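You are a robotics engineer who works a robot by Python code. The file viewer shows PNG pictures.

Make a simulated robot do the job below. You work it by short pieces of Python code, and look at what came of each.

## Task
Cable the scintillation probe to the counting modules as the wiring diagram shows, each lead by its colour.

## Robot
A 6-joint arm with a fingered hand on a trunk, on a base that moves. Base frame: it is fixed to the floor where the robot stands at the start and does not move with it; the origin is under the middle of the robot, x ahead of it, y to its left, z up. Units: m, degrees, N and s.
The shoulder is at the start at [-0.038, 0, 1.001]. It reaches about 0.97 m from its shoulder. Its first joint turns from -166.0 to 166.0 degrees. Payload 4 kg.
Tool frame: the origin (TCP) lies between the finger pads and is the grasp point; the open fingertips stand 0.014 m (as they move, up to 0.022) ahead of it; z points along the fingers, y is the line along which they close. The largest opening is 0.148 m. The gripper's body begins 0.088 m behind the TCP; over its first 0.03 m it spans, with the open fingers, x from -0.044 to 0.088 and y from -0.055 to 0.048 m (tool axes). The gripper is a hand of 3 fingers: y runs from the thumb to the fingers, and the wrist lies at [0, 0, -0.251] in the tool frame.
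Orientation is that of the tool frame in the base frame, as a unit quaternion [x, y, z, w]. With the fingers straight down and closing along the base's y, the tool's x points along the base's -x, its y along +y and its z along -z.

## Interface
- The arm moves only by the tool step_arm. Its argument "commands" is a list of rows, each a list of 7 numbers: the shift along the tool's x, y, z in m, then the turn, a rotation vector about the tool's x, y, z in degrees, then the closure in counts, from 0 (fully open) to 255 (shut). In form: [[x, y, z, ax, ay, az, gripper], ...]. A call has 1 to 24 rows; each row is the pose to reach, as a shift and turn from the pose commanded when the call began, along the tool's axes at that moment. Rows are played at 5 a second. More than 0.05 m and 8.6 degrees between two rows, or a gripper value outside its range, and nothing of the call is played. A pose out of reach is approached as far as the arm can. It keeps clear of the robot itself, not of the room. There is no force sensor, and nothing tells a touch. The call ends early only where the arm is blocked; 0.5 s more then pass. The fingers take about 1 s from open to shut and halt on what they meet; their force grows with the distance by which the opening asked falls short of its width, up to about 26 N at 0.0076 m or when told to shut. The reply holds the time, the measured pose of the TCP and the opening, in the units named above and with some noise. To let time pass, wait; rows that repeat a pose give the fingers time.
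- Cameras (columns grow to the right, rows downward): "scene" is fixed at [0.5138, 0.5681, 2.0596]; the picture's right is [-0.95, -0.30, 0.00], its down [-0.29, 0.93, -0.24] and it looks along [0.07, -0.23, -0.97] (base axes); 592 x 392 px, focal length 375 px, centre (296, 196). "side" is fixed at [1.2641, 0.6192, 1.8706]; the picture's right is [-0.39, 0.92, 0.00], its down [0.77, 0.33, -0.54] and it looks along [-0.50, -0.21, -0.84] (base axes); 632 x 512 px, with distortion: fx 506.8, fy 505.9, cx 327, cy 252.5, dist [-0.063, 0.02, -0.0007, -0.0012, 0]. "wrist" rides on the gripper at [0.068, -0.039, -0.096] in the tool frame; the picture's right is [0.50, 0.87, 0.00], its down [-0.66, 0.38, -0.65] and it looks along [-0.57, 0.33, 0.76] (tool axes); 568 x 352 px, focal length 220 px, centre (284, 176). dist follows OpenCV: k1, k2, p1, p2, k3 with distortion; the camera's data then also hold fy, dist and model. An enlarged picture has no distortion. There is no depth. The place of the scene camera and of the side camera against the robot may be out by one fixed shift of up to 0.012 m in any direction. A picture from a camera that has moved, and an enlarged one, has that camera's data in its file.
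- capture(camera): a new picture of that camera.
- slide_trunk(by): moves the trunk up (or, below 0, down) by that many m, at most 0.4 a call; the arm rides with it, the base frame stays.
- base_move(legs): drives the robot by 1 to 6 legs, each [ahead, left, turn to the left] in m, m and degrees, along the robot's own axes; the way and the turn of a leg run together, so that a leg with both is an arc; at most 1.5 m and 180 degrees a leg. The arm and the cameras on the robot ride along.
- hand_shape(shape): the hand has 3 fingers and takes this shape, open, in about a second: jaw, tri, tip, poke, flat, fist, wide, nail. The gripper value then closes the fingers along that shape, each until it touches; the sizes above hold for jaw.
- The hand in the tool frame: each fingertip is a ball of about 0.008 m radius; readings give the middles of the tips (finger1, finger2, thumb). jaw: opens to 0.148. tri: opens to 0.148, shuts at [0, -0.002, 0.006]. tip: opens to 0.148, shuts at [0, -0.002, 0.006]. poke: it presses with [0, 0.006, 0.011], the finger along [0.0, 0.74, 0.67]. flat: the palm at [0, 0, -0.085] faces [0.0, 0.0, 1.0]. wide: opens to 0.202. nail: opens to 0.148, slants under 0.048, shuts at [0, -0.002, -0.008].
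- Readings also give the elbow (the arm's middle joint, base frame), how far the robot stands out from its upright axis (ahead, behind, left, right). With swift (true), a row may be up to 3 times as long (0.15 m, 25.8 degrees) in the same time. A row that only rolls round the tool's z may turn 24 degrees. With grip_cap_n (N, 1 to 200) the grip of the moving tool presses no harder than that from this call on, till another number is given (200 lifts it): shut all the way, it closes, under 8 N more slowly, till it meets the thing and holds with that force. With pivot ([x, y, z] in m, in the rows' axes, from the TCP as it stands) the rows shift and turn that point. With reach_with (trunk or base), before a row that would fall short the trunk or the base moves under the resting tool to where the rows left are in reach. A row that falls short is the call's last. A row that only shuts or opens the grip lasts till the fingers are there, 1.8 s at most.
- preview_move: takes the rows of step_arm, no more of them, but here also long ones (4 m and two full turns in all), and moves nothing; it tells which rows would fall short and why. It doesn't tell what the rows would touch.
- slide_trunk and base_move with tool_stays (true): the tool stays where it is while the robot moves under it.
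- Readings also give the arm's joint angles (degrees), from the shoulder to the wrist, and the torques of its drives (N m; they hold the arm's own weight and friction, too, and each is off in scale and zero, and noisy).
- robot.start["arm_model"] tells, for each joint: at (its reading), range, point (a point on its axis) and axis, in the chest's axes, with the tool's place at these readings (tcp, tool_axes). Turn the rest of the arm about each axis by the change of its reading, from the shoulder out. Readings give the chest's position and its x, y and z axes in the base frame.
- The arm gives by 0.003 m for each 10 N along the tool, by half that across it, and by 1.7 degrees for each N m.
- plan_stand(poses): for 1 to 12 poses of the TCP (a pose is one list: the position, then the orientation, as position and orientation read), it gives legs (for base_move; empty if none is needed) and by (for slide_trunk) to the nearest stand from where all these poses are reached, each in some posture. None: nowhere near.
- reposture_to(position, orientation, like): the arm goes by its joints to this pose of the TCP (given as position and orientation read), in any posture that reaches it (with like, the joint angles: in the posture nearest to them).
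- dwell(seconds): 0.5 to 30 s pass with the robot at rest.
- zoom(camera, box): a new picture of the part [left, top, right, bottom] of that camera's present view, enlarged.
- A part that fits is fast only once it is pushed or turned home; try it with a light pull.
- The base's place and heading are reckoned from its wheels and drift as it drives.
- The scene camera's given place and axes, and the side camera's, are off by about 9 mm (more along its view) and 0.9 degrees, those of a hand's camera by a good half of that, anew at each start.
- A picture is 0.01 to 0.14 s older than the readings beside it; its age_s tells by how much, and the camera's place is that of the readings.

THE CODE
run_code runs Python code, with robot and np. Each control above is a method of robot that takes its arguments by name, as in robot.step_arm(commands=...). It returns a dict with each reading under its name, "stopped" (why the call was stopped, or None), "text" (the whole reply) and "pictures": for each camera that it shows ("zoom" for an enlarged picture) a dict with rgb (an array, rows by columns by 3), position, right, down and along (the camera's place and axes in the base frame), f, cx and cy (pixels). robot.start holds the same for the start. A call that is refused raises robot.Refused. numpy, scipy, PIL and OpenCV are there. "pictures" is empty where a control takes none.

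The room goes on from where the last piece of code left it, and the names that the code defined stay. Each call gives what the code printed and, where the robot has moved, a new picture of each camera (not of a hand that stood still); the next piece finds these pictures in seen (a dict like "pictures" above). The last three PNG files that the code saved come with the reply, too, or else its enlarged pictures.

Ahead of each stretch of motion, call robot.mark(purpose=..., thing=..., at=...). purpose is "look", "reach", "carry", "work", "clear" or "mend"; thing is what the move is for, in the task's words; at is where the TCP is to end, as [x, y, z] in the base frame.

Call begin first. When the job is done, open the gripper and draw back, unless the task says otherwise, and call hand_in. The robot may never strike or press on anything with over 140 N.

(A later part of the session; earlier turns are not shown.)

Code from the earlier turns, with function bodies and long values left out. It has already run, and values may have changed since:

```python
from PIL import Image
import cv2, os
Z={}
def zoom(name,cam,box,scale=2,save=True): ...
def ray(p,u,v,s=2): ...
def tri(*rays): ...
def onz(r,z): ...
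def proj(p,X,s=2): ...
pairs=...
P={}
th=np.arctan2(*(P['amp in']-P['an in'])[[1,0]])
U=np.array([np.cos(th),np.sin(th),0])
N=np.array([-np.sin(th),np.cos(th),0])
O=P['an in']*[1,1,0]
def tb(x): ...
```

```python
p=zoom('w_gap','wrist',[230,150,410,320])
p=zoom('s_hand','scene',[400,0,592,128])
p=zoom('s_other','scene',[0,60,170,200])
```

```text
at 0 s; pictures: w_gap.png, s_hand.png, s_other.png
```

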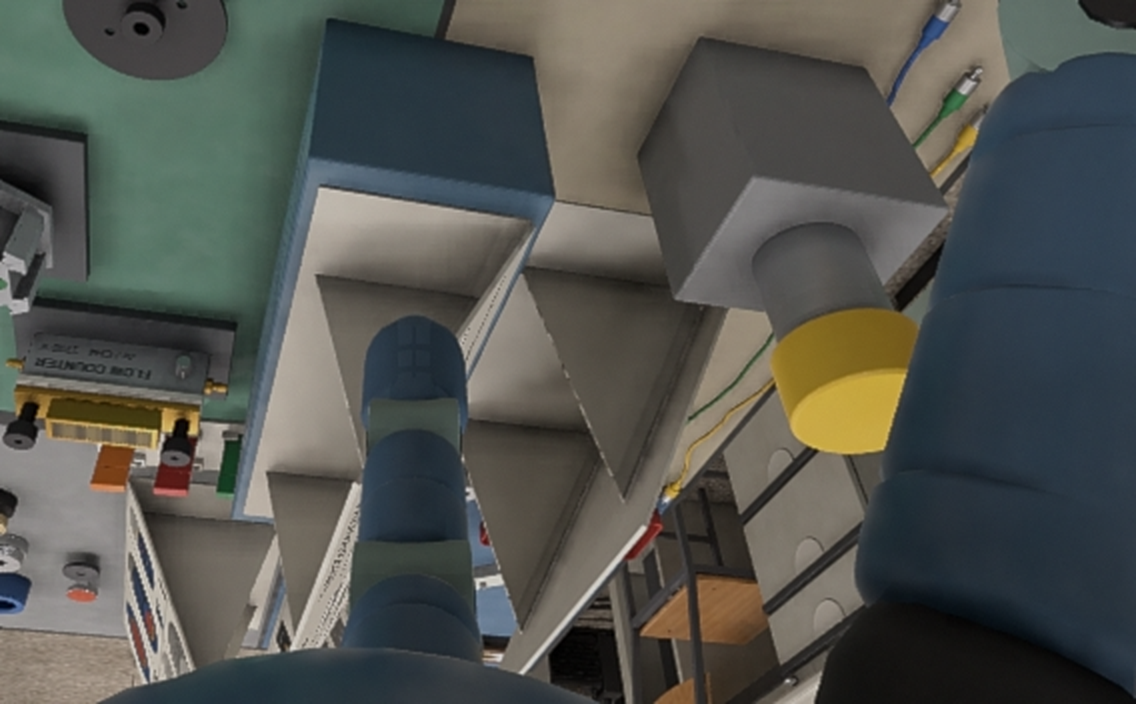

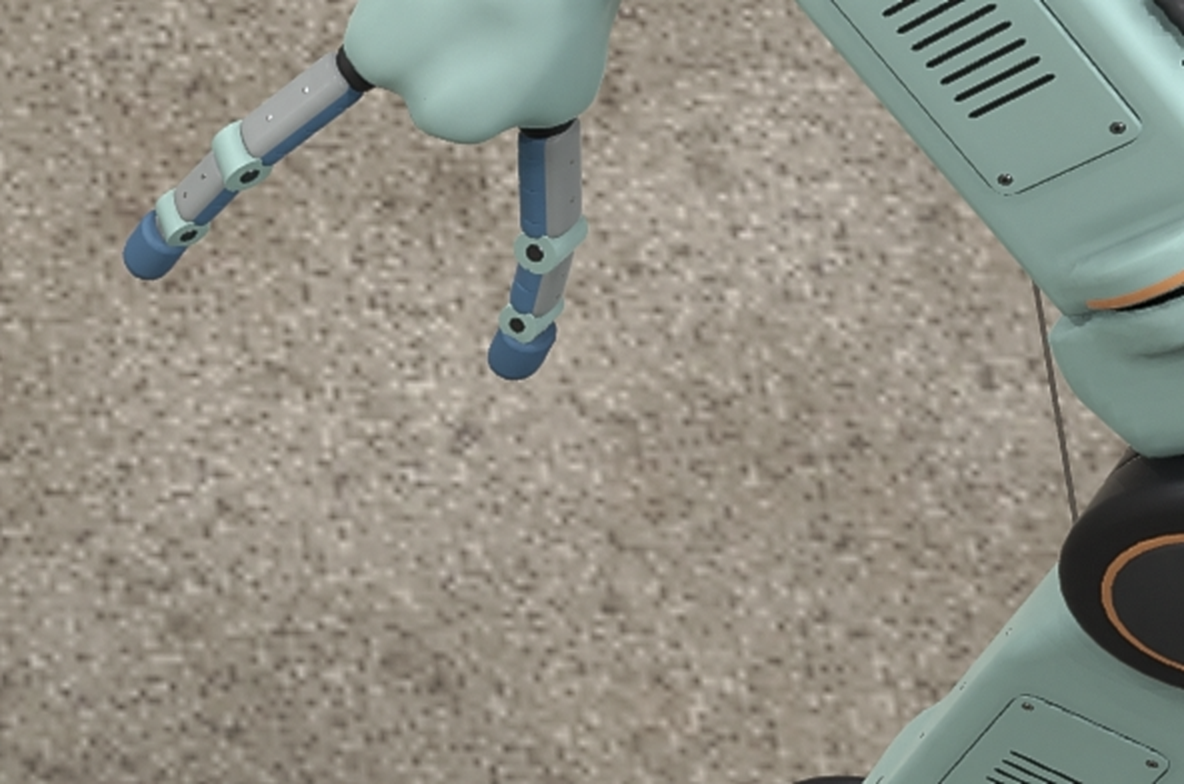

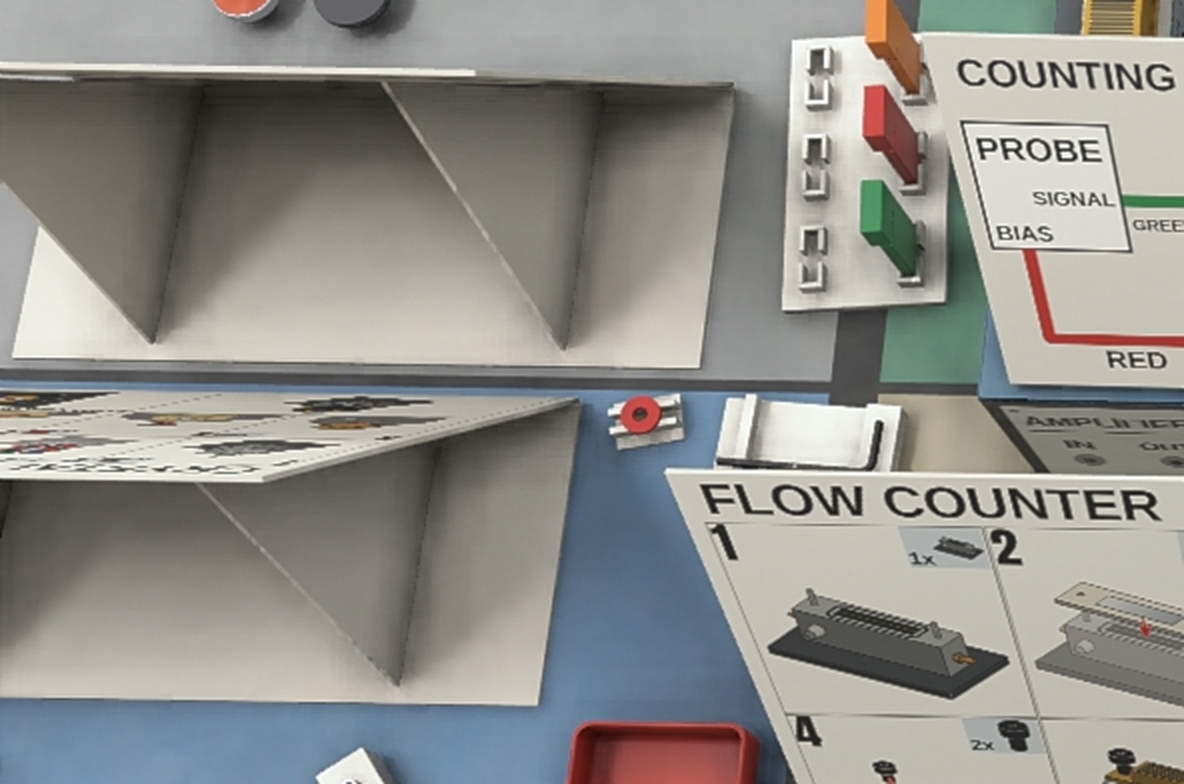

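```python
from scipy.spatial.transform import Rotation as Rot, Slerp
def und(p,u,v):
    K=np.array([[p['f'],0,p['cx']],[0,p.get('fy',p['f']),p['cy']],[0,0,1]])
    x=cv2.undistortPoints(np.array([[[u,v]]],float),K,np.array(p['dist']))[0,0]
    d=p['along']+p['right']*x[0]+p['down']*x[1]
    return np.array(p['position']),d/np.linalg.norm(d)
sd=robot.start['pictures']['side'];sc=robot.start['pictures']['scene']
for n,uv in {'cab L':(730,300),'cab R':(955,316),'locker L':(990,318),'locker R':(1262,340),'green cab a':(1225,720),'green cab b':(1262,900),'door':(510,165)}.items():
    print(n,tb(onz(und(sd,uv[0]/2,uv[1]/2),0)))
for n,uv in {'cab corner':(1522,773),'cab corner2':(1560,1115),'foot1':(1220,580),'foot2':(1198,680)}.items():
    print(n,tb(onz(ray(sc,*uv,3),0)))
w0=robot.start['pictures']['wrist']
for n,uv in {'leg1':(443,50),'leg2':(716,124),'greencab':(975,258),'greencab2':(1134,75)}.items():
    print(n,tb(onz(ray(w0,*uv,2),0)))
for n,uv in {'g1':(524,268),'g1b':(706,306),'g2':(468,420),'foot':(556,201)}.items():
    print(n,tb(onz(ray(Z['w_gap'],*uv,2),0.825)))
for n,uv in {'redB tip':(303,151),'redB rear':(360,162),'redA':(806,259),'corner':(212,102)}.items():
    print(n,onz(ray(w0,*uv,2),0.825))
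def bt(u,n,z): return O+U*u+N*n+np.array([0,0,z])
def Rdown(ydir):
    y=np.array([ydir[0],ydir[1],0.]);y/=np.linalg.norm(y);z=np.array([0,0,-1.]);return np.column_stack([np.cross(y,z),y,z])
q=Rot.from_matrix(Rdown(-N)).as_quat()
for nm,ps in {'B':[bt(-.21,-.385,.83)],'B+bias':[bt(-.21,-.385,.83),bt(0,.28,.88),bt(0,.32,1.1)],'B+hv':[bt(-.21,-.385,.83),bt(.252,.035,.88),bt(.252,.035,1.0)]}.items():
    print(nm,robot.plan_stand(poses=[list(p)+list(q) for p in ps])['text'])
r=robot.capture(camera='wrist');print(r['text'],r.keys())
p=zoom('w_redB','wrist',[135,55,225,111])
p=zoom('d_redB','side',[100,120,170,176])
p=zoom('s_redB','scene',[335,30,400,73])
```

```text
cab L [-1.0564  0.2762  0.    ]
cab R [-1.0699  0.8445  0.    ]
locker L [-1.074   0.9329  0.    ]
locker R [-1.0865  1.6222  0.    ]
green cab a [-0.0458  1.3323  0.    ]
green cab b [0.2973 1.3399 0.    ]
door [-1.5117 -0.3802  0.    ]
cab corner [-1.0987  0.2857  0.    ]
cab corner2 [-1.0951  0.8577  0.    ]
foot1 [-0.5722 -0.0668  0.    ]
foot2 [-0.5211  0.1242  0.    ]
leg1 [-0.1693 -0.4236  0.    ]
leg2 [-0.1728  0.3386  0.    ]
greencab [0.0086 1.3992 0.    ]
greencab2 [-0.5412  1.3654  0.    ]
g1 [0.2316 0.1047 0.825 ]
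g1b [0.245  0.2935 0.825 ]
g2 [0.4986 0.1248 0.825 ]
foot [0.1391 0.104  0.825 ]
redB tip [ 0.5572 -0.3249  0.825 ]
redB rear [ 0.5364 -0.2642  0.825 ]
redA [0.3601 0.2982 0.825 ]
corner [ 0.553  -0.4193  0.825 ]
B legs: [[0.075, 0.0, 0.0]]
by: 0.0
B+bias legs: [[0.15, 0.075, 0.0]]
by: 0.1
B+hv legs: [[0.375, 0.075, 0.0]]
by: 0.0
taken dict_keys(['stopped', 'text', 'taken', 'pictures'])
at 0 s; pictures: scene, wrist, side, w_redB.png, d_redB.png, s_redB.png
```

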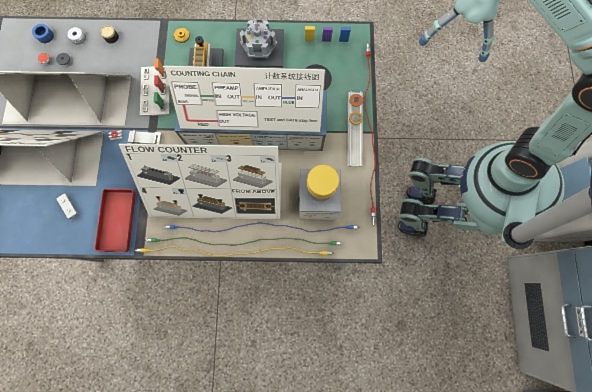

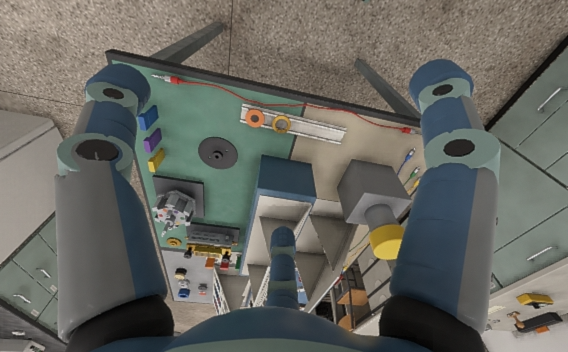

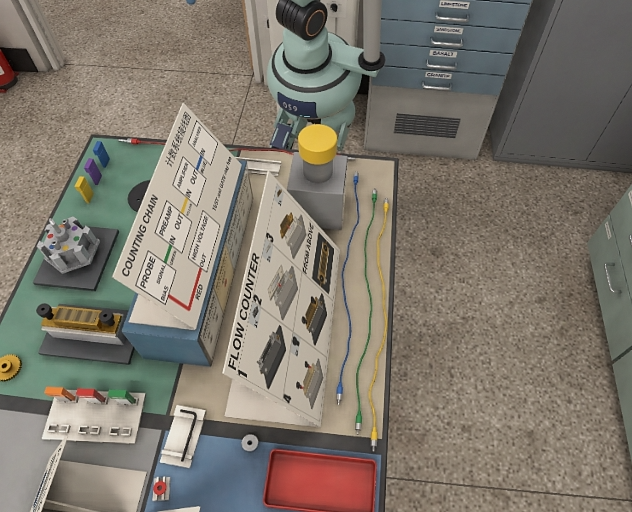

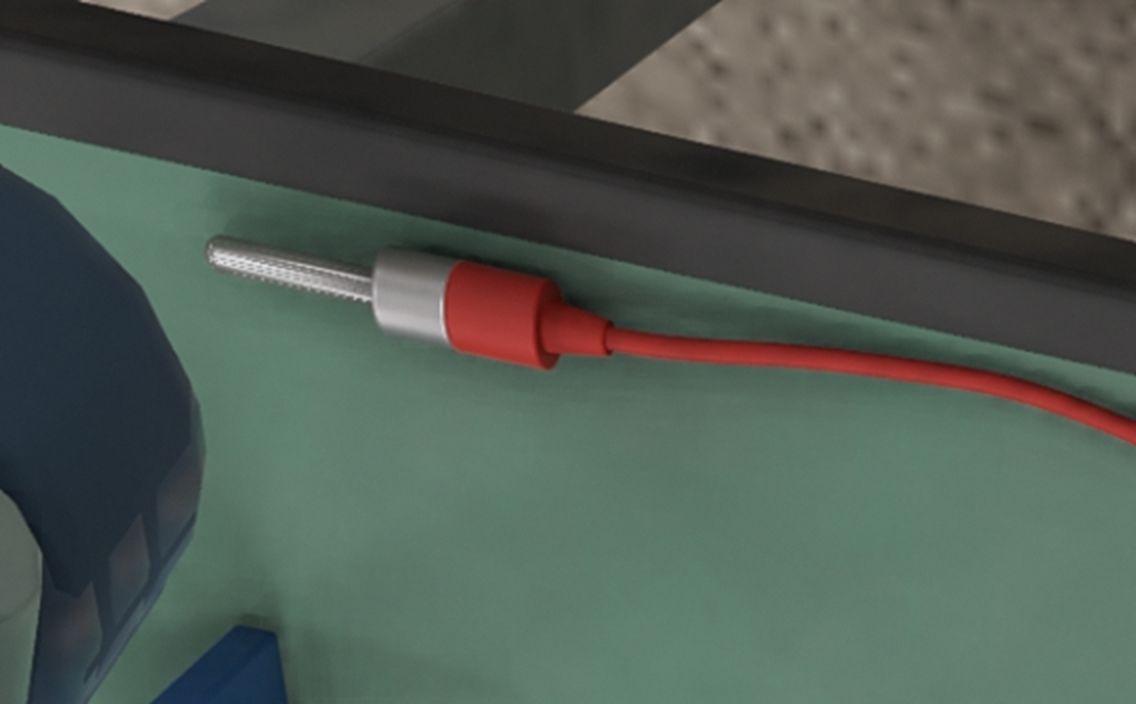

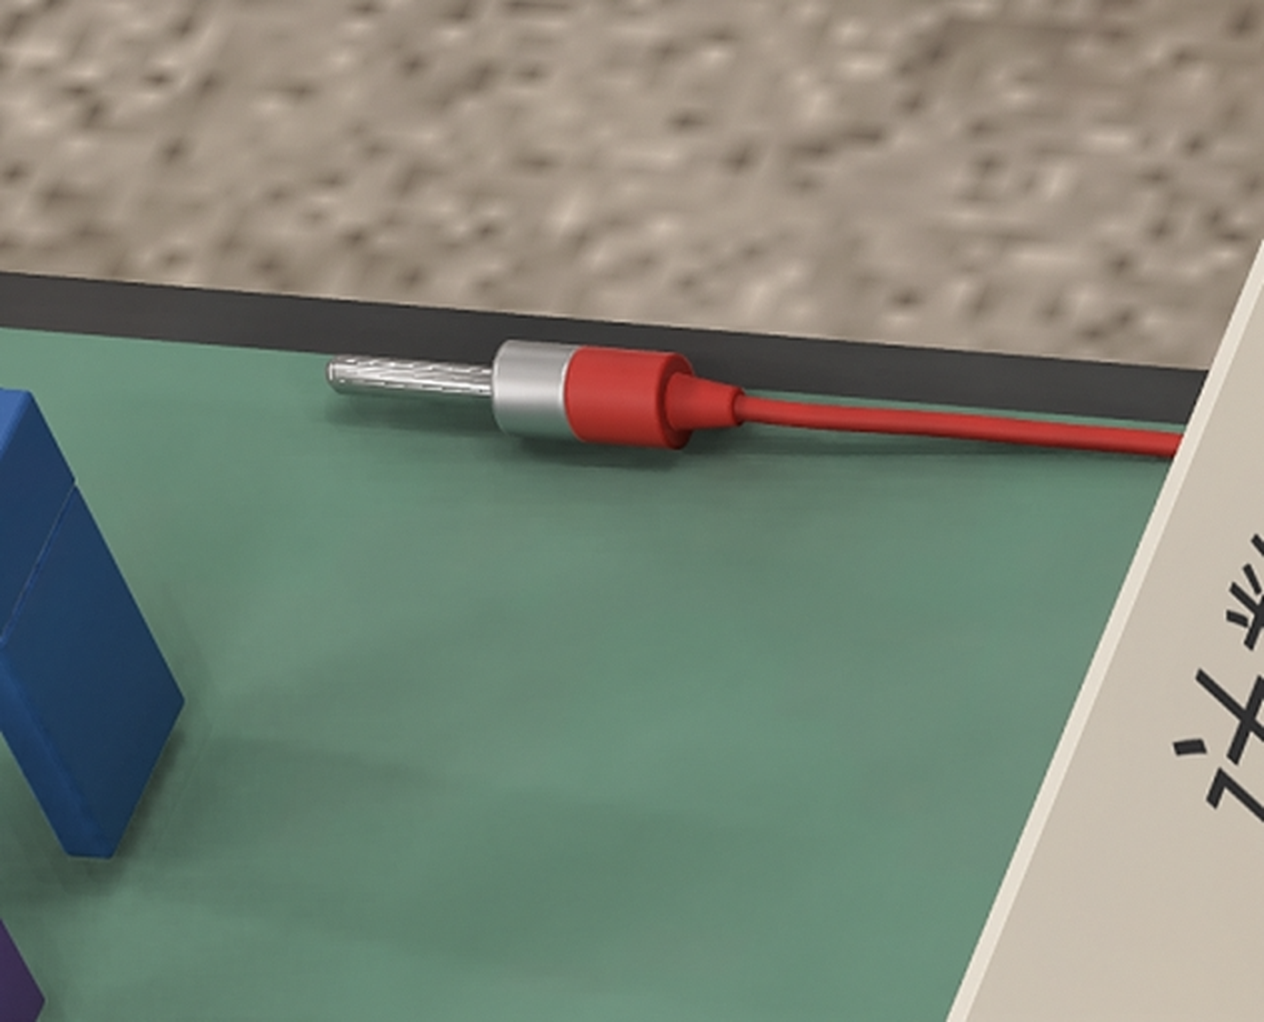

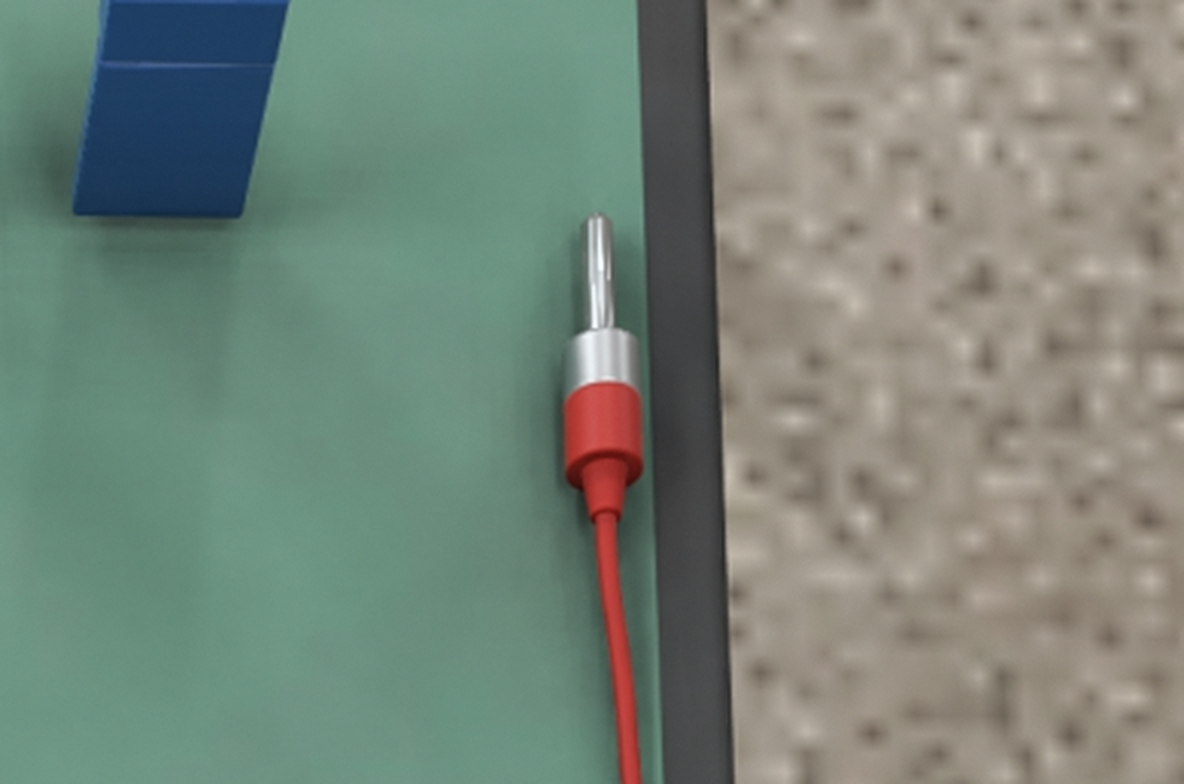

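```python
p=zoom('w_a','wrist',[330,105,440,215])
p=zoom('s_probe2','scene',[285,140,395,225])
p=zoom('d_top','side',[150,0,250,80])
```

```text
at 0 s; pictures: w_a.png, s_probe2.png, d_top.png
```

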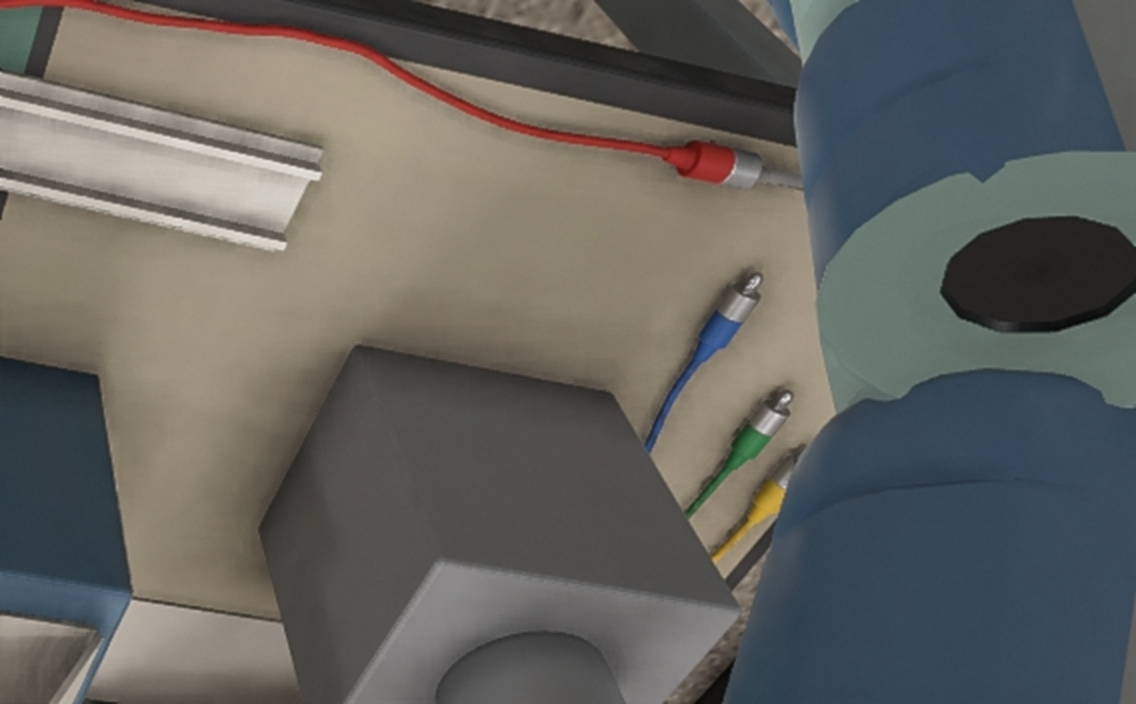

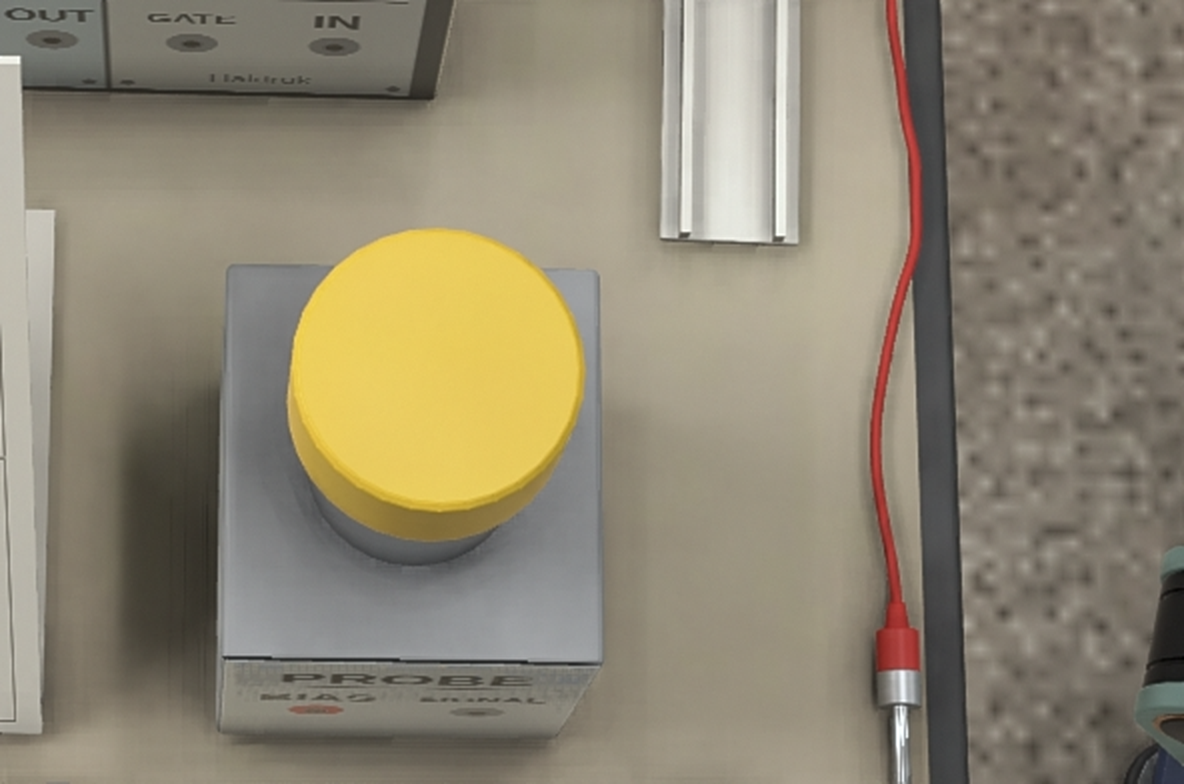

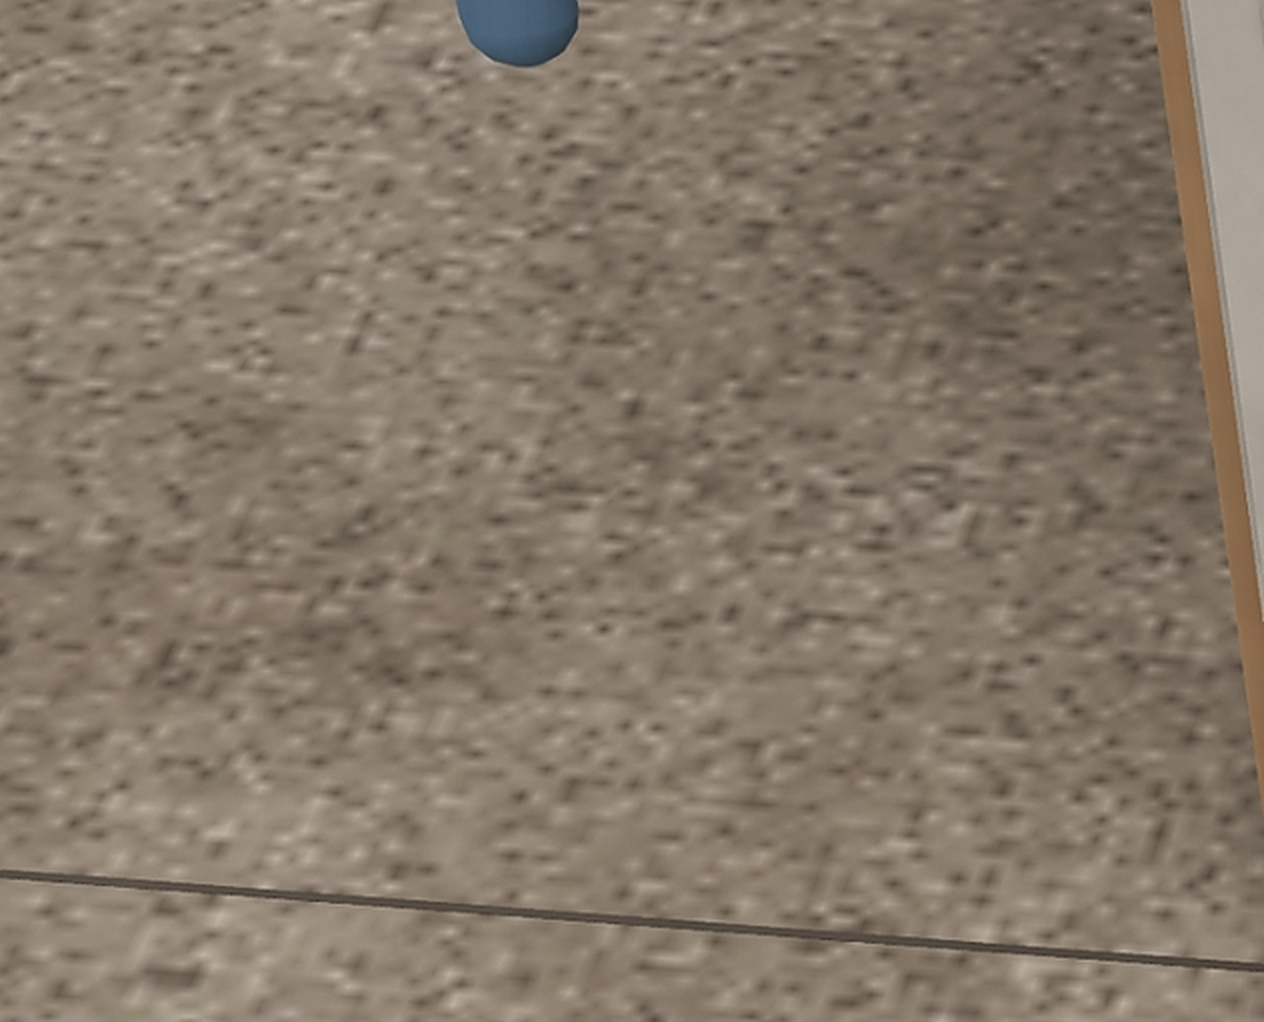

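```python
from scipy.optimize import least_squares
class BA:
    def __init__(s):
        s.par={}; s.prior={}; s.pts={}; s.obs=[]; s.fix=[]
        for c,(a,b) in {'scene':(.015,1.0),'side':(.015,1.0),'wrist':(.005,.6)}.items():
            for i in range(3):
                s.add(f'{c}p{i}',0,a); s.add(f'{c}r{i}',0,np.radians(b))
        s.stand(0,O[0],O[1],th)
    def add(s,k,v,sig=None):
        if k not in s.par: s.par[k]=v; s.prior[k]=(v,sig or 0.3)
    def stand(s,k,x,y,t):
        s.add(f'ox{k}',x,.2);s.add(f'oy{k}',y,.2);s.add(f'ot{k}',t,.2)
    def point(s,name,init,keys=(None,None,None)):
        ks=[]
        for i in range(3):
            k=keys[i]
            if k is None: k=f'{name}.{i}'
            if isinstance(k,str): s.add(k,init[i]); k=(k,0.)
            elif isinstance(k,tuple): s.add(k[0],init[i]-k[1])
            ks.append(k)
        s.pts[name]=ks
    def X(s,name,par=None):
        par=par or s.par
        return np.array([par[k[0]]+k[1] if isinstance(k,tuple) else k for k in s.pts[name]])
    def T(s,k,par=None):
        par=par or s.par
        t=par[f'ot{k}'];c,sn=np.cos(t),np.sin(t)
        return np.array([[c,-sn,0],[sn,c,0],[0,0,1]]),np.array([par[f'ox{k}'],par[f'oy{k}'],0])
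    def cam(s,p,par=None):
        par=par or s.par; c=p['cam']
        R0=np.column_stack([p['right'],p['down'],p['along']])
        if '_R' not in p: p['_R']=Rot.from_matrix(R0).as_matrix()
        R0=p['_R']
        R=R0@cv2.Rodrigues(np.array([par[f'{c}r{i}'] for i in range(3)],float))[0]
        t=np.array(p['position'])+R0@np.array([par[f'{c}p{i}'] for i in range(3)])
        Rt,ot=s.T(p.get('stand',0) if c=='wrist' else 0,par)
        return Rt.T@R,Rt.T@(t-ot)
    def see(s,pic,name,u,v,sig=1.5,sc=2): s.obs.append((pic,name,u/sc,v/sc,sig/sc))
    def seefix(s,pic,Xb,stand,u,v,sig=1.5,sc=2): s.fix.append((pic,np.array(Xb),stand,u/sc,v/sc,sig/sc))
    def res(s,x,keys,show=False):
        par=dict(zip(keys,x)); out=[]; C={}
        def one(pic,X,u,v,sig,nm):
            p=Z[pic]
            if pic not in C: C[pic]=s.cam(p,par)
            R,t=C[pic]; d=R.T@(X-t)
            e=np.array([p['cx']+p['f']*d[0]/d[2]-u,p['cy']+p['f']*d[1]/d[2]-v])
            sg=np.hypot(sig,p['f']*(0.0004/d[2] if p['cam']=='wrist' else 0.0002/d[2]))
            if show and np.abs(e/sg).max()>show: print(pic,nm,'px',np.round(e*2,1),'mm',np.round(e/p['f']*d[2]*1000,1))
            out.extend(e/sg)
        for pic,name,u,v,sig in s.obs: one(pic,s.X(name,par),u,v,sig,name)
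        for pic,Xb,k,u,v,sig in s.fix:
            Rt,ot=s.T(k,par); one(pic,Rt.T@(Xb-ot),u,v,sig,'fix')
        out.extend([(par[k]-s.prior[k][0])/s.prior[k][1] for k in keys])
        return np.array(out)
    def solve(s,show=2.5):
        keys=list(s.par); r=least_squares(s.res,[s.par[k] for k in keys],args=(keys,),x_scale=0.01,loss='soft_l1',f_scale=2,max_nfev=25)
        s.par=dict(zip(keys,r.x)); s.res(r.x,keys,show)
        s.sd=dict(zip(keys,np.sqrt(np.diag(np.linalg.inv(r.jac.T@r.jac)))))
        print('cost',round(r.cost,1),'n',len(r.fun)-len(keys))
        for c in ['scene','side','wrist']:
            print(c,np.array([s.par[f'{c}p{i}'] for i in range(3)])*1000,np.degrees([s.par[f'{c}r{i}'] for i in range(3)]))
for k,p in Z.items(): p['cam']={'s':'scene','d':'side','w':'wrist'}[k[0]]; p['stand']=0
B=BA()
def addp(name,init,keys,obs):
    if name not in B.pts: B.point(name,init,keys)
    for o in obs: B.see(o[0],name,*o[1:])
K={'blue tip':(None,None,('zt',.0065)),'green tip':(None,None,('zt',.0065)),'yellow tip':(None,None,('zt',.0065)),'red tip':(None,None,('zt',.008)),
'blue far':(None,None,('zt',.0065)),'green far':(None,None,('zt',.0065)),'yellow far':(None,None,('zt',.0065)),
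'probe top ff':('pu1','pn1','pz'),'probe top fn':('pu0','pn1','pz'),'probe bot ff':('pu1','pn1','zt'),
'bin top ff':('bu1',0.,'bz'),'bin top fn':('bu0',0.,'bz'),'bin bot fn':('bu0',0.,'zt'),
'sign top far':('su1','sn','sz'),'sign top near':('su0','sn','sz'),'sign bot far':('su1',None,'sz0'),'sign bot near':('su0',None,'sz0'),'diag top near':(None,None,None)}
for k in ['amp in','amp out','hv out','test','pre in','pre out','gate']: K[k]=(None,0.,'zs')
K['an in']=(0.,0.,'zs')
for k,keys in K.items(): addp(k,tb(P[k]),keys,[o+(2.5,) for o in pairs[k]])
addp('red far',tb(P['red far']),(None,None,('zt',.008)),[('s_redB',597,212,3),('d_redB',327,374,3),('w_redB',207,252,3)])
addp('redB boot',tb(P['red far'])+[0,.07,0],(None,None,('zt',.008)),[('s_redB',606,515,3),('d_redB',741,407,3),('w_redB',609,339,3)])
addp('blue tip',0,0,[('w_a',756,272,3)]);addp('green tip',0,0,[('w_a',788,391,3)])
addp('probe top fn',0,0,[('w_a',740,608,3),('s_probe2',602,663,2)])
addp('probe top ff',0,0,[('s_probe2',222,657,2)])
addp('probe top bn',[-.084,.115,.966],('pu0','pn0','pz'),[('w_a',439,561,3),('s_probe2',599,270,2),('d_probe',270,332,3)])
addp('probe top bf',[.038,.115,.966],('pu1','pn0','pz'),[('w_gap',675,300,2),('s_probe2',227,265,2),('d_probe',216,627,3)])
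addp('probe bot bn',[-.084,.115,.82],('pu0','pn0','zt'),[('w_a',356,345,3)])
addp('probe bot fn',[-.084,.24,.82],('pu0','pn1','zt'),[('w_a',611,392,3),('s_probe',549,356,3)])
addp('probe bot bf',[.038,.115,.82],('pu1','pn0','zt'),[('w_a',259,527,3)])
addp('bin top fn',0,0,[('w_a',132,595,3)]);addp('bin bot fn',0,0,[('w_a',99,375,3)])
addp('bin top bn',[-.04,-.14,.966],('bu0','bn0','bz'),[('w_gap',308,157,2),('s_red',331,474,2)])
addp('bin bot bn',[-.04,-.14,.82],('bu0','bn0','zt'),[('w_gap',327,19,2)])
addp('bin top bf',[.43,-.14,.966],('bu1','bn0','bz'),[('w_gap',232,518,3),('d_mod',107,805,3)])
addp('bin bot ff',[.43,0,.82],('bu1',0.,'zt'),[('d_far',78,264,3)])
addp('redA boot',[-.208,.19,.83],(None,None,('zt',.008)),[('w_a',667,155,3),('s_probe',982,182,3)])
addp('bias',[0,.243,.88],(None,'pn1','zp'),[('s_probe',237,320,2)]);B.prior['zp']=(.88,.01)
addp('signal',[-.05,.243,.88],(None,'pn1','zp'),[('s_probe',444,323,2)])
r0=robot.start;R0=Rot.from_quat(r0['orientation']).as_matrix();p0=np.array(r0['position'])
tips=[p0+R0@np.array(t) for t in r0['fingertips']]
for t in tips: print(t,proj(Z['s_hand'],t),proj(Z['d_top'],t))
```

```text
[ 0.2601 -0.0574  1.2685] [476.4968 376.6574] [ 979.6939 -469.3743]
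[ 0.4023 -0.057   1.2676] [117.1708 283.1126] [582.9954 -71.7667]
[ 0.3308 -0.1796  1.2678] [359.6553  74.0979] [ 212.2827 -417.0223]
at 0 s; pictures: none, as the robot has not moved
```

```python
B.seefix('s_hand',tips[0],0,515,353,4);B.seefix('s_hand',tips[1],0,150,254,4);B.seefix('d_top',tips[1],0,521,12,6)
B.solve()
print({k:(round(v,4),round(B.sd[k],4)) for k,v in B.par.items() if '.' not in k and not k.startswith(('scene','side','wrist'))})
for k in B.pts: print(k,B.X(k))
```

```text
cost 30.7 n 176
scene [-6.5166  5.5575  6.127 ] [-0.3641  0.0076 -0.6137]
side [ 5.6357 -5.1779  1.1637] [ 0.4661  0.3467 -0.1217]
wrist [-0.8183  1.9653 -5.1447] [ 0.0878 -0.1563  0.274 ]
{'ox0': (np.float64(0.6022), np.float64(0.0026)), 'oy0': (np.float64(0.1396), np.float64(0.0027)), 'ot0': (np.float64(0.2908), np.float64(0.0063)), 'zt': (np.float64(0.8602), np.float64(0.0036)), 'pu1': (np.float64(0.0351), np.float64(0.0008)), 'pn1': (np.float64(0.2346), np.float64(0.0018)), 'pz': (np.float64(0.9972), np.float64(0.0027)), 'pu0': (np.float64(-0.0824), np.float64(0.001)), 'bu1': (np.float64(0.4164), np.float64(0.0032)), 'bz': (np.float64(0.9985), np.float64(0.0028)), 'bu0': (np.float64(-0.0389), np.float64(0.0008)), 'su1': (np.float64(0.5148), np.float64(0.004)), 'sn': (np.float64(0.0896), np.float64(0.0013)), 'sz': (np.float64(1.1231), np.float64(0.0027)), 'su0': (np.float64(0.0974), np.float64(0.0013)), 'sz0': (np.float64(0.8661), np.float64(0.0044)), 'zs': (np.float64(0.9132), np.float64(0.0033)), 'pn0': (np.float64(0.1072), np.float64(0.001)), 'bn0': (np.float64(-0.1473), np.float64(0.0013)), 'zp': (np.float64(0.9082), np.float64(0.0042))}
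blue tip [-0.1583  0.2565  0.8667]
green tip [-0.1042  0.3092  0.8667]
yellow tip [-0.0758  0.3406  0.8667]
red tip [-0.2015  0.2512  0.8682]
blue far [0.4669 0.2713 0.8667]
green far [0.5215 0.3137 0.8667]
yellow far [0.5496 0.346  0.8667]
probe top ff [0.0351 0.2346 0.9972]
probe top fn [-0.0824  0.2346  0.9972]
probe bot ff [0.0351 0.2346 0.8602]
bin top ff [0.4164 0.     0.9985]
bin top fn [-0.0389  0.      0.9985]
bin bot fn [-0.0389  0.      0.8602]
sign top far [0.5148 0.0896 1.1231]
sign top near [0.0974 0.0896 1.1231]
sign bot far [0.5148 0.2398 0.8661]
sign bot near [0.0974 0.2368 0.8661]
diag top near [-0.0203 -0.1071  1.1765]
amp in [0.3787 0.     0.9132]
amp out [0.3288 0.     0.9132]
hv out [0.2438 0.     0.9132]
test [0.1699 0.     0.9132]
pre in [0.1345 0.     0.9132]
pre out [0.0986 0.     0.9132]
gate [0.0496 0.     0.9132]
an in [0.     0.     0.9132]
red far [-0.197  -0.4157  0.8682]
redB boot [-0.1975 -0.3487  0.8682]
probe top bn [-0.0824  0.1072  0.9972]
probe top bf [0.0351 0.1072 0.9972]
probe bot bn [-0.0824  0.1072  0.8602]
probe bot fn [-0.0824  0.2346  0.8602]
probe bot bf [0.0351 0.1072 0.8602]
bin top bn [-0.0389 -0.1473  0.9985]
bin bot bn [-0.0389 -0.1473  0.8602]
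bin top bf [ 0.4164 -0.1473  0.9985]
bin bot ff [0.4164 0.     0.8602]
redA boot [-0.2011  0.1849  0.8682]
bias [0.0029 0.2346 0.9082]
signal [-0.0511  0.2346  0.9082]
at 0 s; pictures: none, as the robot has not moved
```

```python
STAND=0
def W(X):
    R,o=B.T(STAND); return R@np.array(X,float)+o
def WR(R): return B.T(STAND)[0]@R
def Tb(x):
    R,o=B.T(STAND); return R.T@(np.array(x)-o)
def TbR(R): return B.T(STAND)[0].T@R
def rz(d): return Rot.from_euler('z',d,degrees=True).as_matrix()
def rx(d): return Rot.from_euler('x',d,degrees=True).as_matrix()
def ry(d): return Rot.from_euler('y',d,degrees=True).as_matrix()
def Rd(az): return Rdown([np.cos(np.radians(az)),np.sin(np.radians(az))])   # tool down, tool y at azimuth az (bench axes)
LAST=robot.start; LOG=[]
def pose(r=None):
    r=r or LAST; return np.array(r['position']),Rot.from_quat(r['orientation']).as_matrix()
CMD=list(pose()); GRIP=0.
def gv(op): return float(np.clip(255*(1-op/0.148),0,255))
def show(r=None):
    r=r or LAST; p,R=pose(r); Rt=TbR(R)
    print('t',r['clock'],'stopped',r['stopped'],'TCP',Tb(p),'z',Rt[:,2],'yaz %.1f'%np.degrees(np.arctan2(Rt[1,1],Rt[0,1])),'w',r['grip_width'])
    print('  cmd-meas mm',(Tb(CMD[0])-Tb(p))*1000,'deg',np.degrees(Rot.from_matrix(TbR(CMD[1])@Rt.T).as_rotvec()))
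    print('  tips',r['fingertips'],'q',r['joint angles'],'tau',r['joint torques'])
def dense(wps,step=0.04,dang=8.0,rnd=0.0,ease=True):
    # wps: (pos,R,grip) in bench axes; from the commanded pose
    pts=[(Tb(CMD[0]),TbR(CMD[1]),GRIP)]+[(np.array(w[0],float),w[1],w[2]) for w in wps]
    Pp=[];Q=[];G=[]
    for a,b in zip(pts[:-1],pts[1:]):
        rv=Rot.from_matrix(a[1].T@b[1]).as_rotvec()
        n=int(max(np.linalg.norm(b[0]-a[0])/step,np.degrees(np.linalg.norm(rv))/dang,0.1)*20)+1
        for t in np.arange(n)/n:
            Pp.append(a[0]+t*(b[0]-a[0]));Q.append((Rot.from_matrix(a[1])*Rot.from_rotvec(rv*t)).as_quat());G.append(a[2]+t*(b[2]-a[2]))
    Pp.append(pts[-1][0]);Q.append(Rot.from_matrix(pts[-1][1]).as_quat());G.append(pts[-1][2])
    Pp=np.array(Pp);Q=np.array(Q);G=np.array(G)
    for i in range(1,len(Q)):
        if Q[i]@Q[i-1]<0: Q[i]*=-1
    if rnd>0:
        k=int(rnd*20); A=np.hstack([Pp,Q]); S=A.copy()
        for i in range(len(A)):
            h=min(k,i,len(A)-1-i); S[i]=A[i-h:i+h+1].mean(0)
        Pp=S[:,:3];Q=S[:,3:]
    Rs=Rot.from_quat(Q)
    ds=np.maximum(np.linalg.norm(np.diff(Pp,axis=0),axis=1)/step,np.degrees((Rs[:-1].inv()*Rs[1:]).magnitude())/dang)+1e-6
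    s=np.r_[0,np.cumsum(ds)];L=s[-1]
    if ease and L>2.2:
        n=int(np.ceil(L-0.95)); inc=np.r_[0.5,np.ones(n),0.45]
    else: inc=np.ones(max(1,int(np.ceil(L))))
    ss=np.cumsum(inc)/inc.sum()*L; ss[-1]=L
    sl=Slerp(s,Rs)
    return [(np.array([np.interp(x,s,Pp[:,j]) for j in range(3)]),sl(x).as_matrix(),float(np.interp(x,s,G))) for x in ss]
def rows(path,base=None):
    p,R=base or CMD
    return [[float(x) for x in np.r_[R.T@(W(a)-p),np.degrees(Rot.from_matrix(R.T@WR(b)).as_rotvec()),g]] for a,b,g in path]
def play(path,verbose=True,**kw):
    global LAST,CMD,GRIP
    i=0
    while i<len(path):
        n=min(24,len(path)-i)
        while n>1 and max(np.degrees(Rot.from_matrix(CMD[1].T@WR(b)).magnitude()) for a,b,g in path[i:i+n])>175: n-=1
        part=path[i:i+n]; i+=n
        LAST=robot.step_arm(commands=rows(part),**kw); LOG.append({k:v for k,v in LAST.items() if k!='pictures'})
        CMD=[W(part[-1][0]),WR(part[-1][1])]; GRIP=part[-1][2]
        if LAST['stopped']:
            print('STOPPED',LAST['text']); CMD=list(pose()); break
    if verbose: show()
    return LAST
def prev(path):
    k=max(1,int(np.ceil(len(path)/24))); pp=path[::-1][::k][::-1]
    print(robot.preview_move(commands=rows(pp))['text'])
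def mark(purpose,thing,X): robot.mark(purpose=purpose,thing=thing,at=[round(float(v),4) for v in W(X)])
def snap(name,cam,box=None,scale=2,save=True):
    p=zoom(name,cam,[int(round(b)) for b in box],scale,save); p['cam']=cam;p['stand']=STAND;p['read']=LOG[-1] if LOG else None; return p
def pix(pic,X,sc=2):
    p=Z[pic] if isinstance(pic,str) else pic; R,t=B.cam(p); d=(np.atleast_2d(X)-t)@R
    return np.squeeze(np.stack([p['cx']+p['f']*d[:,0]/d[:,2],p['cy']+p['f']*d[:,1]/d[:,2]],1)*sc)
def rayT(pic,u,v,sc=2):
    p=Z[pic]; R,t=B.cam(p); d=R@np.array([(u/sc-p['cx'])/p['f'],(v/sc-p['cy'])/p['f'],1]); return t,d/np.linalg.norm(d)
FULL={'scene':dict(robot.start['pictures']['scene'],cam='scene'),'side':dict(robot.start['pictures']['side'],cam='side')}
SIZE={'scene':(592,392),'side':(632,512),'wrist':(568,352)}
def look(name,cam,X,w,scale=2,save=True):
    p=FULL[cam] if cam!='wrist' else dict(robot.capture(camera='wrist')['pictures']['wrist'],cam='wrist',stand=STAND)
    c=pix(p,X,1)
    if cam=='side':
        d=(c-[p['cx'],p['cy']])/p['f']; r2=d@d; c=np.array([p['cx'],p['cy']])+d*p['f']*(1-.063*r2+.02*r2*r2)
    Wd,H=SIZE[cam]; h=w*H/Wd
    l=np.clip(c[0]-w/2,0,Wd-w); t=np.clip(c[1]-h/2,0,H-h)
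    return snap(name,cam,[l,t,l+w,t+h],scale,save)
a,b=B.X('red far'),B.X('redB boot'); print(a,b,np.linalg.norm(a-b))
path=dense([([-0.197,-0.355,0.95],Rd(-90),gv(0.05))],dang=8.4);print(len(path));prev(path)
prev(dense([([-0.197,-0.355,0.875],Rd(-90),gv(0.05))]))
```

```text
[-0.197  -0.4157  0.8682] [-0.1975 -0.3487  0.8682] 0.06703065051662849
21
every row is in reach
fingertips at the last pose, as now bent (base frame): [[0.596, -0.276, 0.944], [0.46, -0.317, 0.944], [0.493, -0.179, 0.944]]
every row is in reach
fingertips at the last pose, as now bent (base frame): [[0.596, -0.276, 0.869], [0.46, -0.317, 0.869], [0.493, -0.179, 0.869]]
at 0 s; pictures: scene, wrist, side
```

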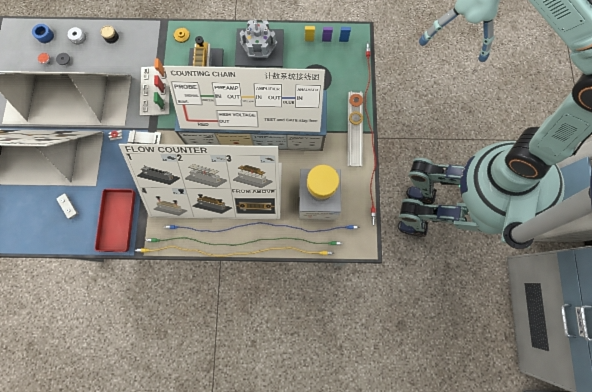

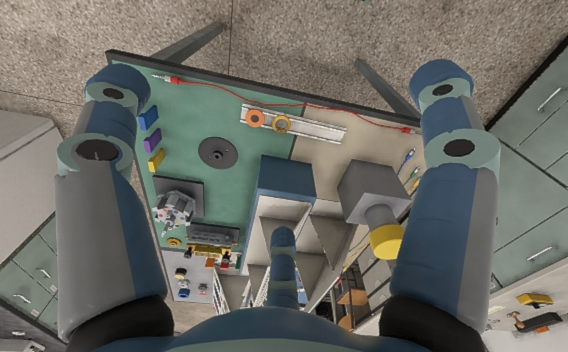

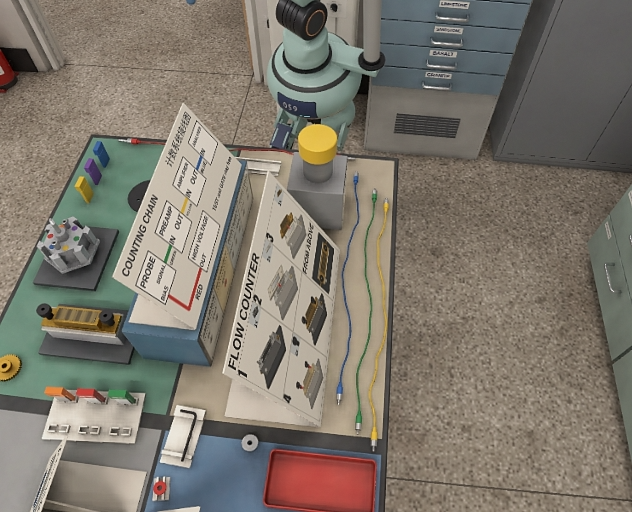

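```python
mark('reach','red lead, far plug',[-0.197,-0.355,0.93])
play(dense([([-0.197,-0.355,0.93],Rd(-90),gv(0.04))],dang=8.4))
look('d_h1','side',[-0.197,-0.355,1.06],220)
look('s_h1','scene',[-0.197,-0.355,0.97],130)
snap('w_h1','wrist',[0,0,568,352]);
```

```text
t 4.7 stopped None TCP [-0.1965 -0.3542  0.9312] z [ 0.0017 -0.0023 -1.    ] yaz -90.0 w 0.0388
  cmd-meas mm [-0.5429 -0.7687 -1.2   ] deg [ 0.13    0.0968 -0.02  ]
  tips [[0.0207, 0.0118, 0.0052], [-0.0213, 0.0118, 0.0056], [0.0005, -0.0282, 0.0058]] q [26.8, 30.2, 0.0, 69.1, 5.3, 70.6, 45.3] tau [1.82, -24.15, -0.26, -5.46, 0.24, -0.11, -0.04]
at 5 s; pictures: scene, wrist, side, d_h1.png, s_h1.png, w_h1.png
```

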